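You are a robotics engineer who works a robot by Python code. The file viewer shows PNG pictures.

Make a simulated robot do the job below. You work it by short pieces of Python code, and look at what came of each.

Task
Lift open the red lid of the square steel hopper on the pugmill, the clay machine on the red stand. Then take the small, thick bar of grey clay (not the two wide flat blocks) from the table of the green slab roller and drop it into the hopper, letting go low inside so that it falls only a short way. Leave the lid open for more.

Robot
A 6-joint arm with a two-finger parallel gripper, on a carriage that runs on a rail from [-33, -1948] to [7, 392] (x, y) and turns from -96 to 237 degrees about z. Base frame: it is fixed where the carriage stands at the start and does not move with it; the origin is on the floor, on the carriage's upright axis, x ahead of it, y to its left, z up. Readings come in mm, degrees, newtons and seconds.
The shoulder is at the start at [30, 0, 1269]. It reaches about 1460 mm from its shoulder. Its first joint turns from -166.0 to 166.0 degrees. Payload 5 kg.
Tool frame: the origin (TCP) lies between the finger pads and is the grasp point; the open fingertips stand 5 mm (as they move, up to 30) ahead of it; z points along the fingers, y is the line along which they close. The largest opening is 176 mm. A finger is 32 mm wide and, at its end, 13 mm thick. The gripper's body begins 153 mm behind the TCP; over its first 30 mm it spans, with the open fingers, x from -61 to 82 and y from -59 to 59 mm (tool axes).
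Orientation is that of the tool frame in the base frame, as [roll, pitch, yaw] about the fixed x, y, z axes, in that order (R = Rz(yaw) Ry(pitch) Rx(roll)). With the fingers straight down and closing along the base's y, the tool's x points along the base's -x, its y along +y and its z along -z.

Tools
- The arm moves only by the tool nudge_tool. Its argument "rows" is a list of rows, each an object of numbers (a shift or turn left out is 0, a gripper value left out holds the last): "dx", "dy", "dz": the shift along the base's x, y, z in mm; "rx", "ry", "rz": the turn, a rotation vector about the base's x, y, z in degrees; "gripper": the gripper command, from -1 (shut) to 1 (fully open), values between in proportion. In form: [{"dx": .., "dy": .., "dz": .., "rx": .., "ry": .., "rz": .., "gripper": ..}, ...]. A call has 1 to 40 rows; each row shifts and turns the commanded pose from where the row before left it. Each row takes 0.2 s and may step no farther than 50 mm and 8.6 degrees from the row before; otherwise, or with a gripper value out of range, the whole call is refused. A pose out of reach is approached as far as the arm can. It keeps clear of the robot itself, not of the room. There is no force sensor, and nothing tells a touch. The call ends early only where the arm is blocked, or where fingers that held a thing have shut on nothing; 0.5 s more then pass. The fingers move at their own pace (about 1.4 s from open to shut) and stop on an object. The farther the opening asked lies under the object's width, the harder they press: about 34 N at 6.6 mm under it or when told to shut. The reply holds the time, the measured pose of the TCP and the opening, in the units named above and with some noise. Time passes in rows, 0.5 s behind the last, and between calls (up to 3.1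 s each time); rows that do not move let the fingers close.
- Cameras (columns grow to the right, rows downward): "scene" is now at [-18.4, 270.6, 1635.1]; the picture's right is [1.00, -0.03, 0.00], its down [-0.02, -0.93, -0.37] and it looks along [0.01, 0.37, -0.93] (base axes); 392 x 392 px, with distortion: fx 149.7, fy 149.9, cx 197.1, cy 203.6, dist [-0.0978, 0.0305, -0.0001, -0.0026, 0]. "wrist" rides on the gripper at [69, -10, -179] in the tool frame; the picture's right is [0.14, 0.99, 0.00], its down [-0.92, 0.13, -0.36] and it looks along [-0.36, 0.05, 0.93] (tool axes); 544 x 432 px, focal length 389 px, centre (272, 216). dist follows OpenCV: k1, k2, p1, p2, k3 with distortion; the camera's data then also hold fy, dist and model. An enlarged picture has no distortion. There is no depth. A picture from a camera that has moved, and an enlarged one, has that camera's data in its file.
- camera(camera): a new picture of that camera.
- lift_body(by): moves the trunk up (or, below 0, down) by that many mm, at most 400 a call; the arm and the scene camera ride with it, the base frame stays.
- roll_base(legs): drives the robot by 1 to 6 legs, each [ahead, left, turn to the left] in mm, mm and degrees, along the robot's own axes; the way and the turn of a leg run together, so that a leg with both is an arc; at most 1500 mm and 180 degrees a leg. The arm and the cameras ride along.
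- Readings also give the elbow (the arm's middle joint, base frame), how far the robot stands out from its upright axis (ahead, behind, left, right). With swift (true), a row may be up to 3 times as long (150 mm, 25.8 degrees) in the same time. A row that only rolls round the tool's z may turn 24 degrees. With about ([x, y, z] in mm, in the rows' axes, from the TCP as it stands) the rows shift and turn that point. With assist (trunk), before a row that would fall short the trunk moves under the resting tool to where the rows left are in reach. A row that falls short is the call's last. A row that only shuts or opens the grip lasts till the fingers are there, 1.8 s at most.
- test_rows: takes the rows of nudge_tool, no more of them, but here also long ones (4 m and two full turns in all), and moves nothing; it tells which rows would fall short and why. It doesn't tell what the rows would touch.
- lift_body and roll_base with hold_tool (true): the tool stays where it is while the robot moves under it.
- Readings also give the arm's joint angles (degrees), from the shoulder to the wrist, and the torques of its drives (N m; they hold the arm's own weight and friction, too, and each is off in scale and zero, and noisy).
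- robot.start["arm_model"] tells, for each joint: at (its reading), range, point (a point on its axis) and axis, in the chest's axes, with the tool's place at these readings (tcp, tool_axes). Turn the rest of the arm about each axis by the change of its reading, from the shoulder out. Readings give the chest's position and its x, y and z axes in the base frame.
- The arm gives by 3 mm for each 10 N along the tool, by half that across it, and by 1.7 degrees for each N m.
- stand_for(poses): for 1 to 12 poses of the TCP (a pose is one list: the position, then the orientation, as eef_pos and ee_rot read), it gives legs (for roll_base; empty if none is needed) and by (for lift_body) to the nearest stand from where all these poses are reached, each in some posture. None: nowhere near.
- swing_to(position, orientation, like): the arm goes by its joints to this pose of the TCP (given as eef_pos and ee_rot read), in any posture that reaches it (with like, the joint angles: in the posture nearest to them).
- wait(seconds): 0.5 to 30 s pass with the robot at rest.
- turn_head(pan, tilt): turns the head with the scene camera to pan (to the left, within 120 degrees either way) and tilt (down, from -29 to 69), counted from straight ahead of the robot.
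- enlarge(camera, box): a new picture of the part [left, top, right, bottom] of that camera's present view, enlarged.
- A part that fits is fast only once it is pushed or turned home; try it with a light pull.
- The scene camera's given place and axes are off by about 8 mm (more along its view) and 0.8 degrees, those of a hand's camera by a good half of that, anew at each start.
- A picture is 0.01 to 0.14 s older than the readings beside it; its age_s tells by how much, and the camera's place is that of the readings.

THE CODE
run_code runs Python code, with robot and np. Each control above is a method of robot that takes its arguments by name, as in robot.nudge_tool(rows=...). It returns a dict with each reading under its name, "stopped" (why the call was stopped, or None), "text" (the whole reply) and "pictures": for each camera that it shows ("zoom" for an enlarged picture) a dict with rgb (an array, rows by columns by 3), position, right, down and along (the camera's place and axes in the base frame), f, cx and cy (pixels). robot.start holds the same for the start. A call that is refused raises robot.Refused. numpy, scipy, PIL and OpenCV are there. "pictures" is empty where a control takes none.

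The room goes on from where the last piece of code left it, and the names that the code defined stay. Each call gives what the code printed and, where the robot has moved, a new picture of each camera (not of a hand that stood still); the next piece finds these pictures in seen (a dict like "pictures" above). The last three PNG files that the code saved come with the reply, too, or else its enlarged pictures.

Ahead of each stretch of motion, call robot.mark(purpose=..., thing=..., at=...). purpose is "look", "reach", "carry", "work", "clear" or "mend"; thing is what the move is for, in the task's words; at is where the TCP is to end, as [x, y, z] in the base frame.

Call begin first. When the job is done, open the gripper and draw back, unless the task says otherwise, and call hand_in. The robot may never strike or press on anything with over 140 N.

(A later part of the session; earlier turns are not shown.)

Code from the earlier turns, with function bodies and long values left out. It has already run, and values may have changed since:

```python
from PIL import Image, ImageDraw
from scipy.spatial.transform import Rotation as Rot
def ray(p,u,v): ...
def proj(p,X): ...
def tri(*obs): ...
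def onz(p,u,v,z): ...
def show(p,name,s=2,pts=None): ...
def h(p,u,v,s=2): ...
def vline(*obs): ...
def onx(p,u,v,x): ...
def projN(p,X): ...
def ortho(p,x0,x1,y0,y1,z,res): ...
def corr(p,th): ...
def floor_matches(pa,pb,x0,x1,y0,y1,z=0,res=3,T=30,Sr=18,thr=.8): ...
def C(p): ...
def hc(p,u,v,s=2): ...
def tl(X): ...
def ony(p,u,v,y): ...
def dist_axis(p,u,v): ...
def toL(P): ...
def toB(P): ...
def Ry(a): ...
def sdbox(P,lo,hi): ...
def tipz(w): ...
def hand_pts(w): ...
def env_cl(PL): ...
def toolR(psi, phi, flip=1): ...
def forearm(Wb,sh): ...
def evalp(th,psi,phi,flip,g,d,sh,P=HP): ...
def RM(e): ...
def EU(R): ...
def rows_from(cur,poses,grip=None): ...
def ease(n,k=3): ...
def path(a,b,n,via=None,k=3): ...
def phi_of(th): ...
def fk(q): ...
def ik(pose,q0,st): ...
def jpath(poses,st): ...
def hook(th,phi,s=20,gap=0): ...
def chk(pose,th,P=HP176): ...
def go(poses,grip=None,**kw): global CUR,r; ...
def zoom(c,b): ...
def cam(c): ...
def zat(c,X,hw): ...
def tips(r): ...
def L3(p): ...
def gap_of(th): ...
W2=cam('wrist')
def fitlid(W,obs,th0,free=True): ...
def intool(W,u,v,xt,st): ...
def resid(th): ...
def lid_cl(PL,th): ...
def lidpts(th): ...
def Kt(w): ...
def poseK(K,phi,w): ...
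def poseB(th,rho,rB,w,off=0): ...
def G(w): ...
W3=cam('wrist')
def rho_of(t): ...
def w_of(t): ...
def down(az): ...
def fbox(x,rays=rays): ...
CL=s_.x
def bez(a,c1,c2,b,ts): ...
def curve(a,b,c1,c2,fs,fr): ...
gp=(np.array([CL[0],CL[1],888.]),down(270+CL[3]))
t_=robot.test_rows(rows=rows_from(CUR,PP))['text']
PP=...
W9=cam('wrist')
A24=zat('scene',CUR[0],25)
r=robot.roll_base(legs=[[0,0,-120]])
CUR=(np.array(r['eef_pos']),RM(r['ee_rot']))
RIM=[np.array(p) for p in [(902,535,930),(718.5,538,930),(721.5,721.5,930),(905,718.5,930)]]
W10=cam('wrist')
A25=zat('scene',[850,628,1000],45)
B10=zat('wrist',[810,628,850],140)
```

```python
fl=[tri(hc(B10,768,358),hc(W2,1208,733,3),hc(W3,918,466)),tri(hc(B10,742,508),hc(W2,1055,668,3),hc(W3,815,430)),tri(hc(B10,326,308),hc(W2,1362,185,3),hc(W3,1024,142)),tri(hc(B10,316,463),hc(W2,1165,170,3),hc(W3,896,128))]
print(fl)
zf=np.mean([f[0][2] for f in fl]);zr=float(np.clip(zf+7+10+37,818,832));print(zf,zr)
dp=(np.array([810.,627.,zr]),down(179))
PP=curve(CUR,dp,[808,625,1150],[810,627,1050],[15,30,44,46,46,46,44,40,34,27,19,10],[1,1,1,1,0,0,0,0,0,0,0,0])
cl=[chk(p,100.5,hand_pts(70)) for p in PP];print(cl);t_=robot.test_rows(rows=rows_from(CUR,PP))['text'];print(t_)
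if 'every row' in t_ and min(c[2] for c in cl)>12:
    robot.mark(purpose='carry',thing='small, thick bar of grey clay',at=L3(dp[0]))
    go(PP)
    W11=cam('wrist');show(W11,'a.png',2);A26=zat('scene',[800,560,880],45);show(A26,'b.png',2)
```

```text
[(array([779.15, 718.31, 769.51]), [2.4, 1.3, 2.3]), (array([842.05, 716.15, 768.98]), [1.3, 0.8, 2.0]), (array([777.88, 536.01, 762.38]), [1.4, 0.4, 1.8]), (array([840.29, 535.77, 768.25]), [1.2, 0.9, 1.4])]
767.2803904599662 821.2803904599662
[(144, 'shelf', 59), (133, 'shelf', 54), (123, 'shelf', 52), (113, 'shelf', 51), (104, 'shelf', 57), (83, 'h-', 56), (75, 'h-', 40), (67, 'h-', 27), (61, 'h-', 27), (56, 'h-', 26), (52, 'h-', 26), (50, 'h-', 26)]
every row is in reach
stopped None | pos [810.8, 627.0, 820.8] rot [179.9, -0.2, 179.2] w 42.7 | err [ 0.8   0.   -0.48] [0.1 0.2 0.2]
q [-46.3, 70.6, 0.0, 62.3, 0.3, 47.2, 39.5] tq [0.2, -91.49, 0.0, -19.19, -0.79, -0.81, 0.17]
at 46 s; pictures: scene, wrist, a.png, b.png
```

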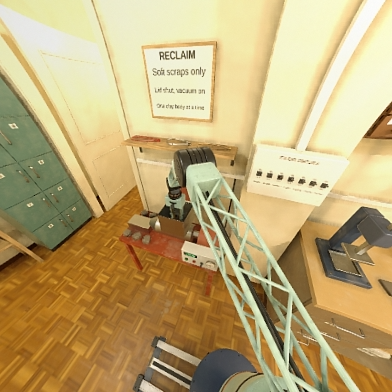

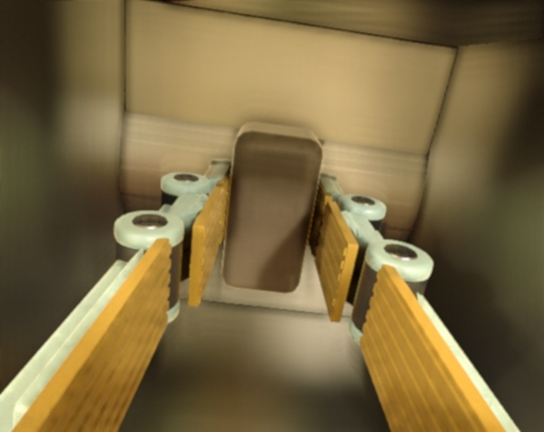

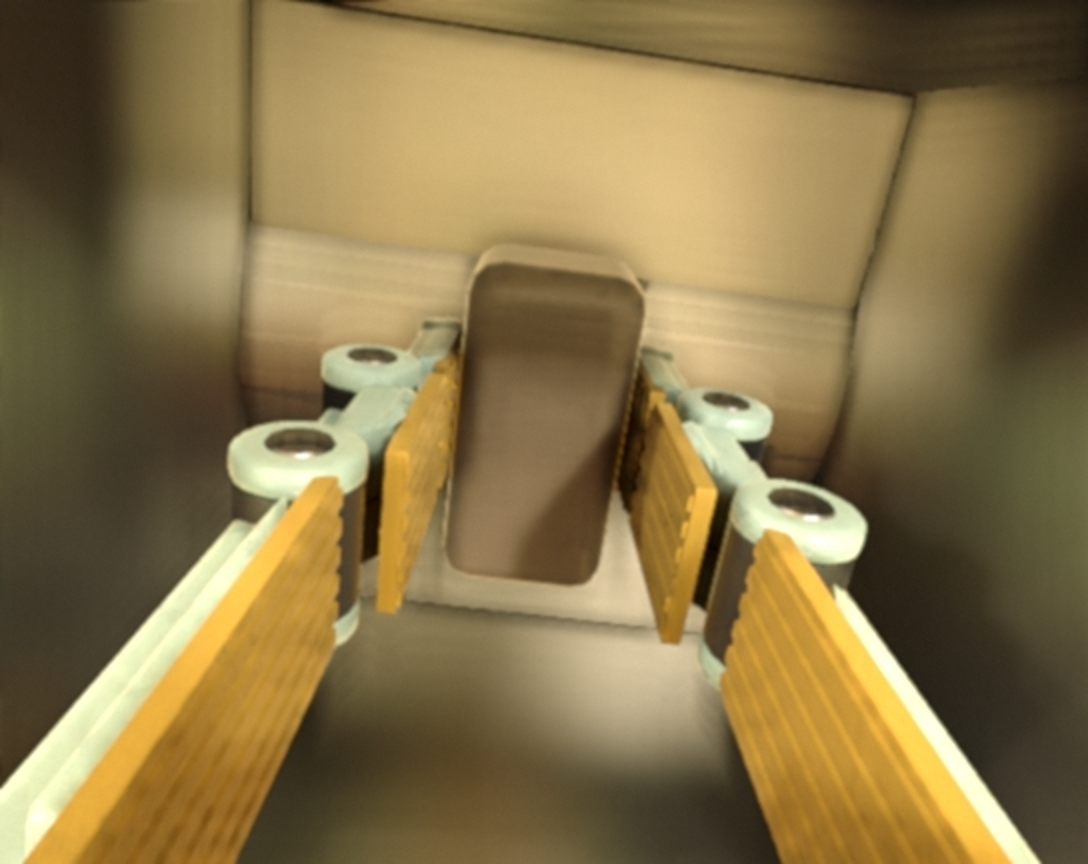

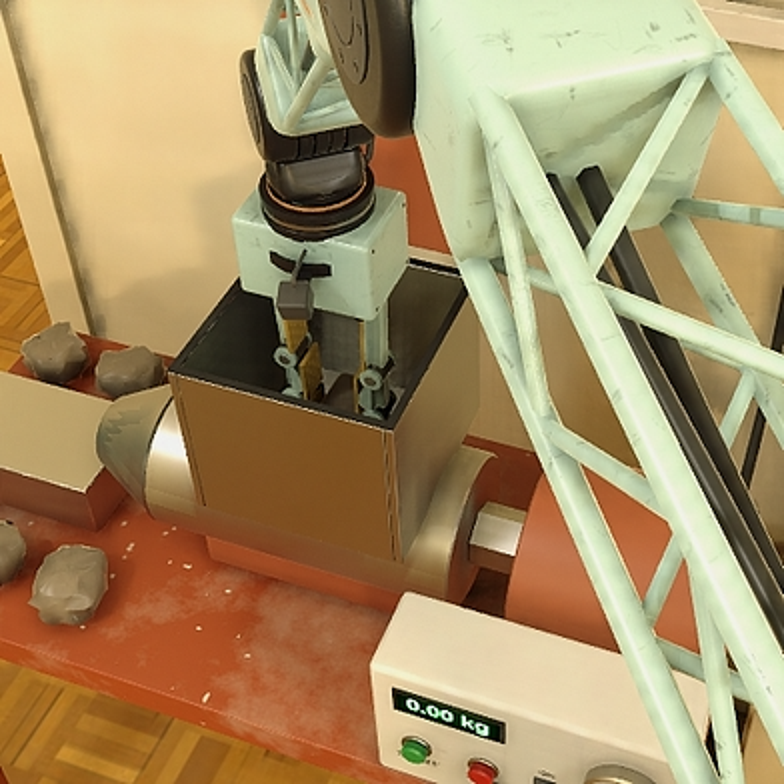

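```python
end=(np.array([670.,610.,1190.]),CUR[1])
robot.mark(purpose='clear',thing='small, thick bar of grey clay',at=L3(end[0]))
go([CUR],G(70))
W12=cam('wrist');show(W12,'c.png',1)
if r['gripper_width']>60:
    PP=curve(CUR,end,[810,627,1070],[810,627,1120],[14,30,42,46,46,46,46,46,44,40,30,15],[1]*12)
    wl=[70 if p[0][2]<1030 else 176 for p in PP]
    cl=[chk(p,100.5,hand_pts(w)) for p,w in zip(PP,wl)];print(cl)
    if min(c[2] for c in cl)>12: go(PP,[G(w) for w in wl])
B13=zat('wrist',[810,628,880],170);show(B13,'a.png',2);A27=zat('scene',[800,560,930],48);show(C(A27),'b.png',2,lidpts(100.5)[:4])
```

```text
stopped None | pos [810.8, 627.0, 821.2] rot [179.8, -0.2, 179.2] w 70.5 | err [ 0.8   0.   -0.08] [0.2 0.2 0.2]
q [-46.3, 70.6, 0.0, 62.3, 0.3, 47.1, 39.5] tq [-0.59, -86.81, 0.22, -18.83, -0.85, -0.63, 0.05]
[(53, 'h-', 26), (58, 'h-', 26), (66, 'h-', 27), (75, 'h-', 39), (85, 'h-', 52), (105, 'shelf', 68), (132, 'shelf', 68), (160, 'shelf', 89), (194, 'shelf', 119), (229, 'shelf', 150), (256, 'shelf', 175), (270, 'shelf', 188)]
stopped None | pos [669.8, 609.1, 1190.3] rot [179.6, 0.2, 179.2] w 176.1 | err [-0.2 -0.9  0.3] [ 0.4  -0.21  0.2 ]
q [-51.2, 40.9, 0.0, 80.5, 0.0, 58.2, 44.5] tq [1.97, -72.77, 0.17, -20.36, -0.79, -1.05, 0.1]
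at 49 s; pictures: scene, wrist, c.png, a.png, b.png
```

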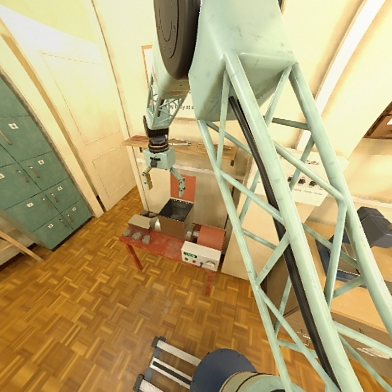

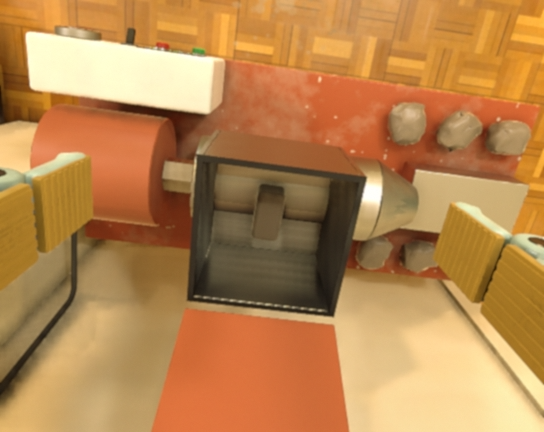

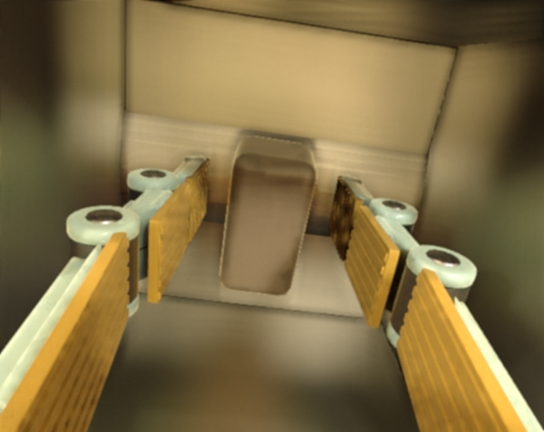

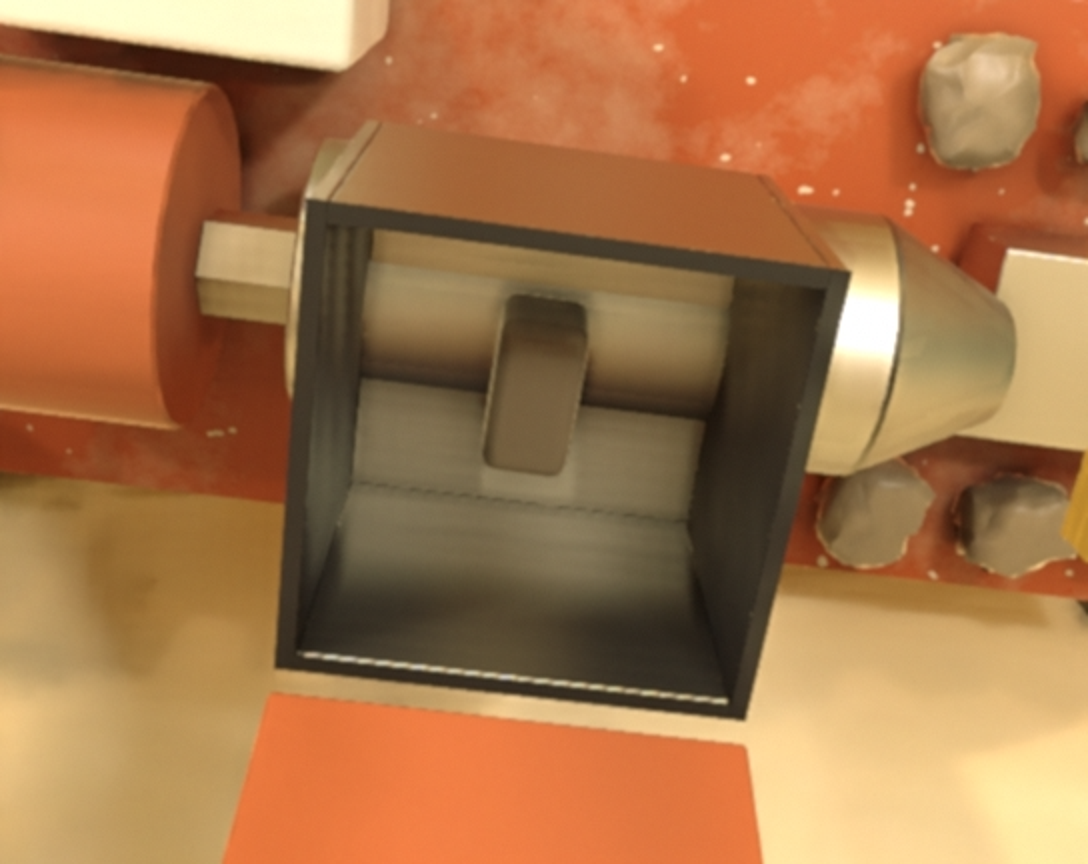

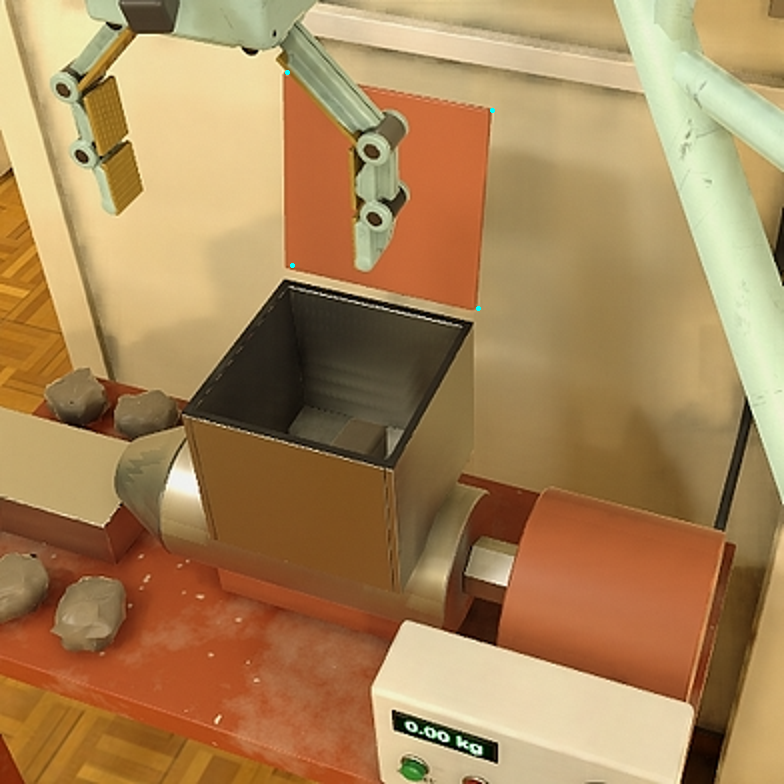

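Request:
hand_in()

```text
Handed in.
```

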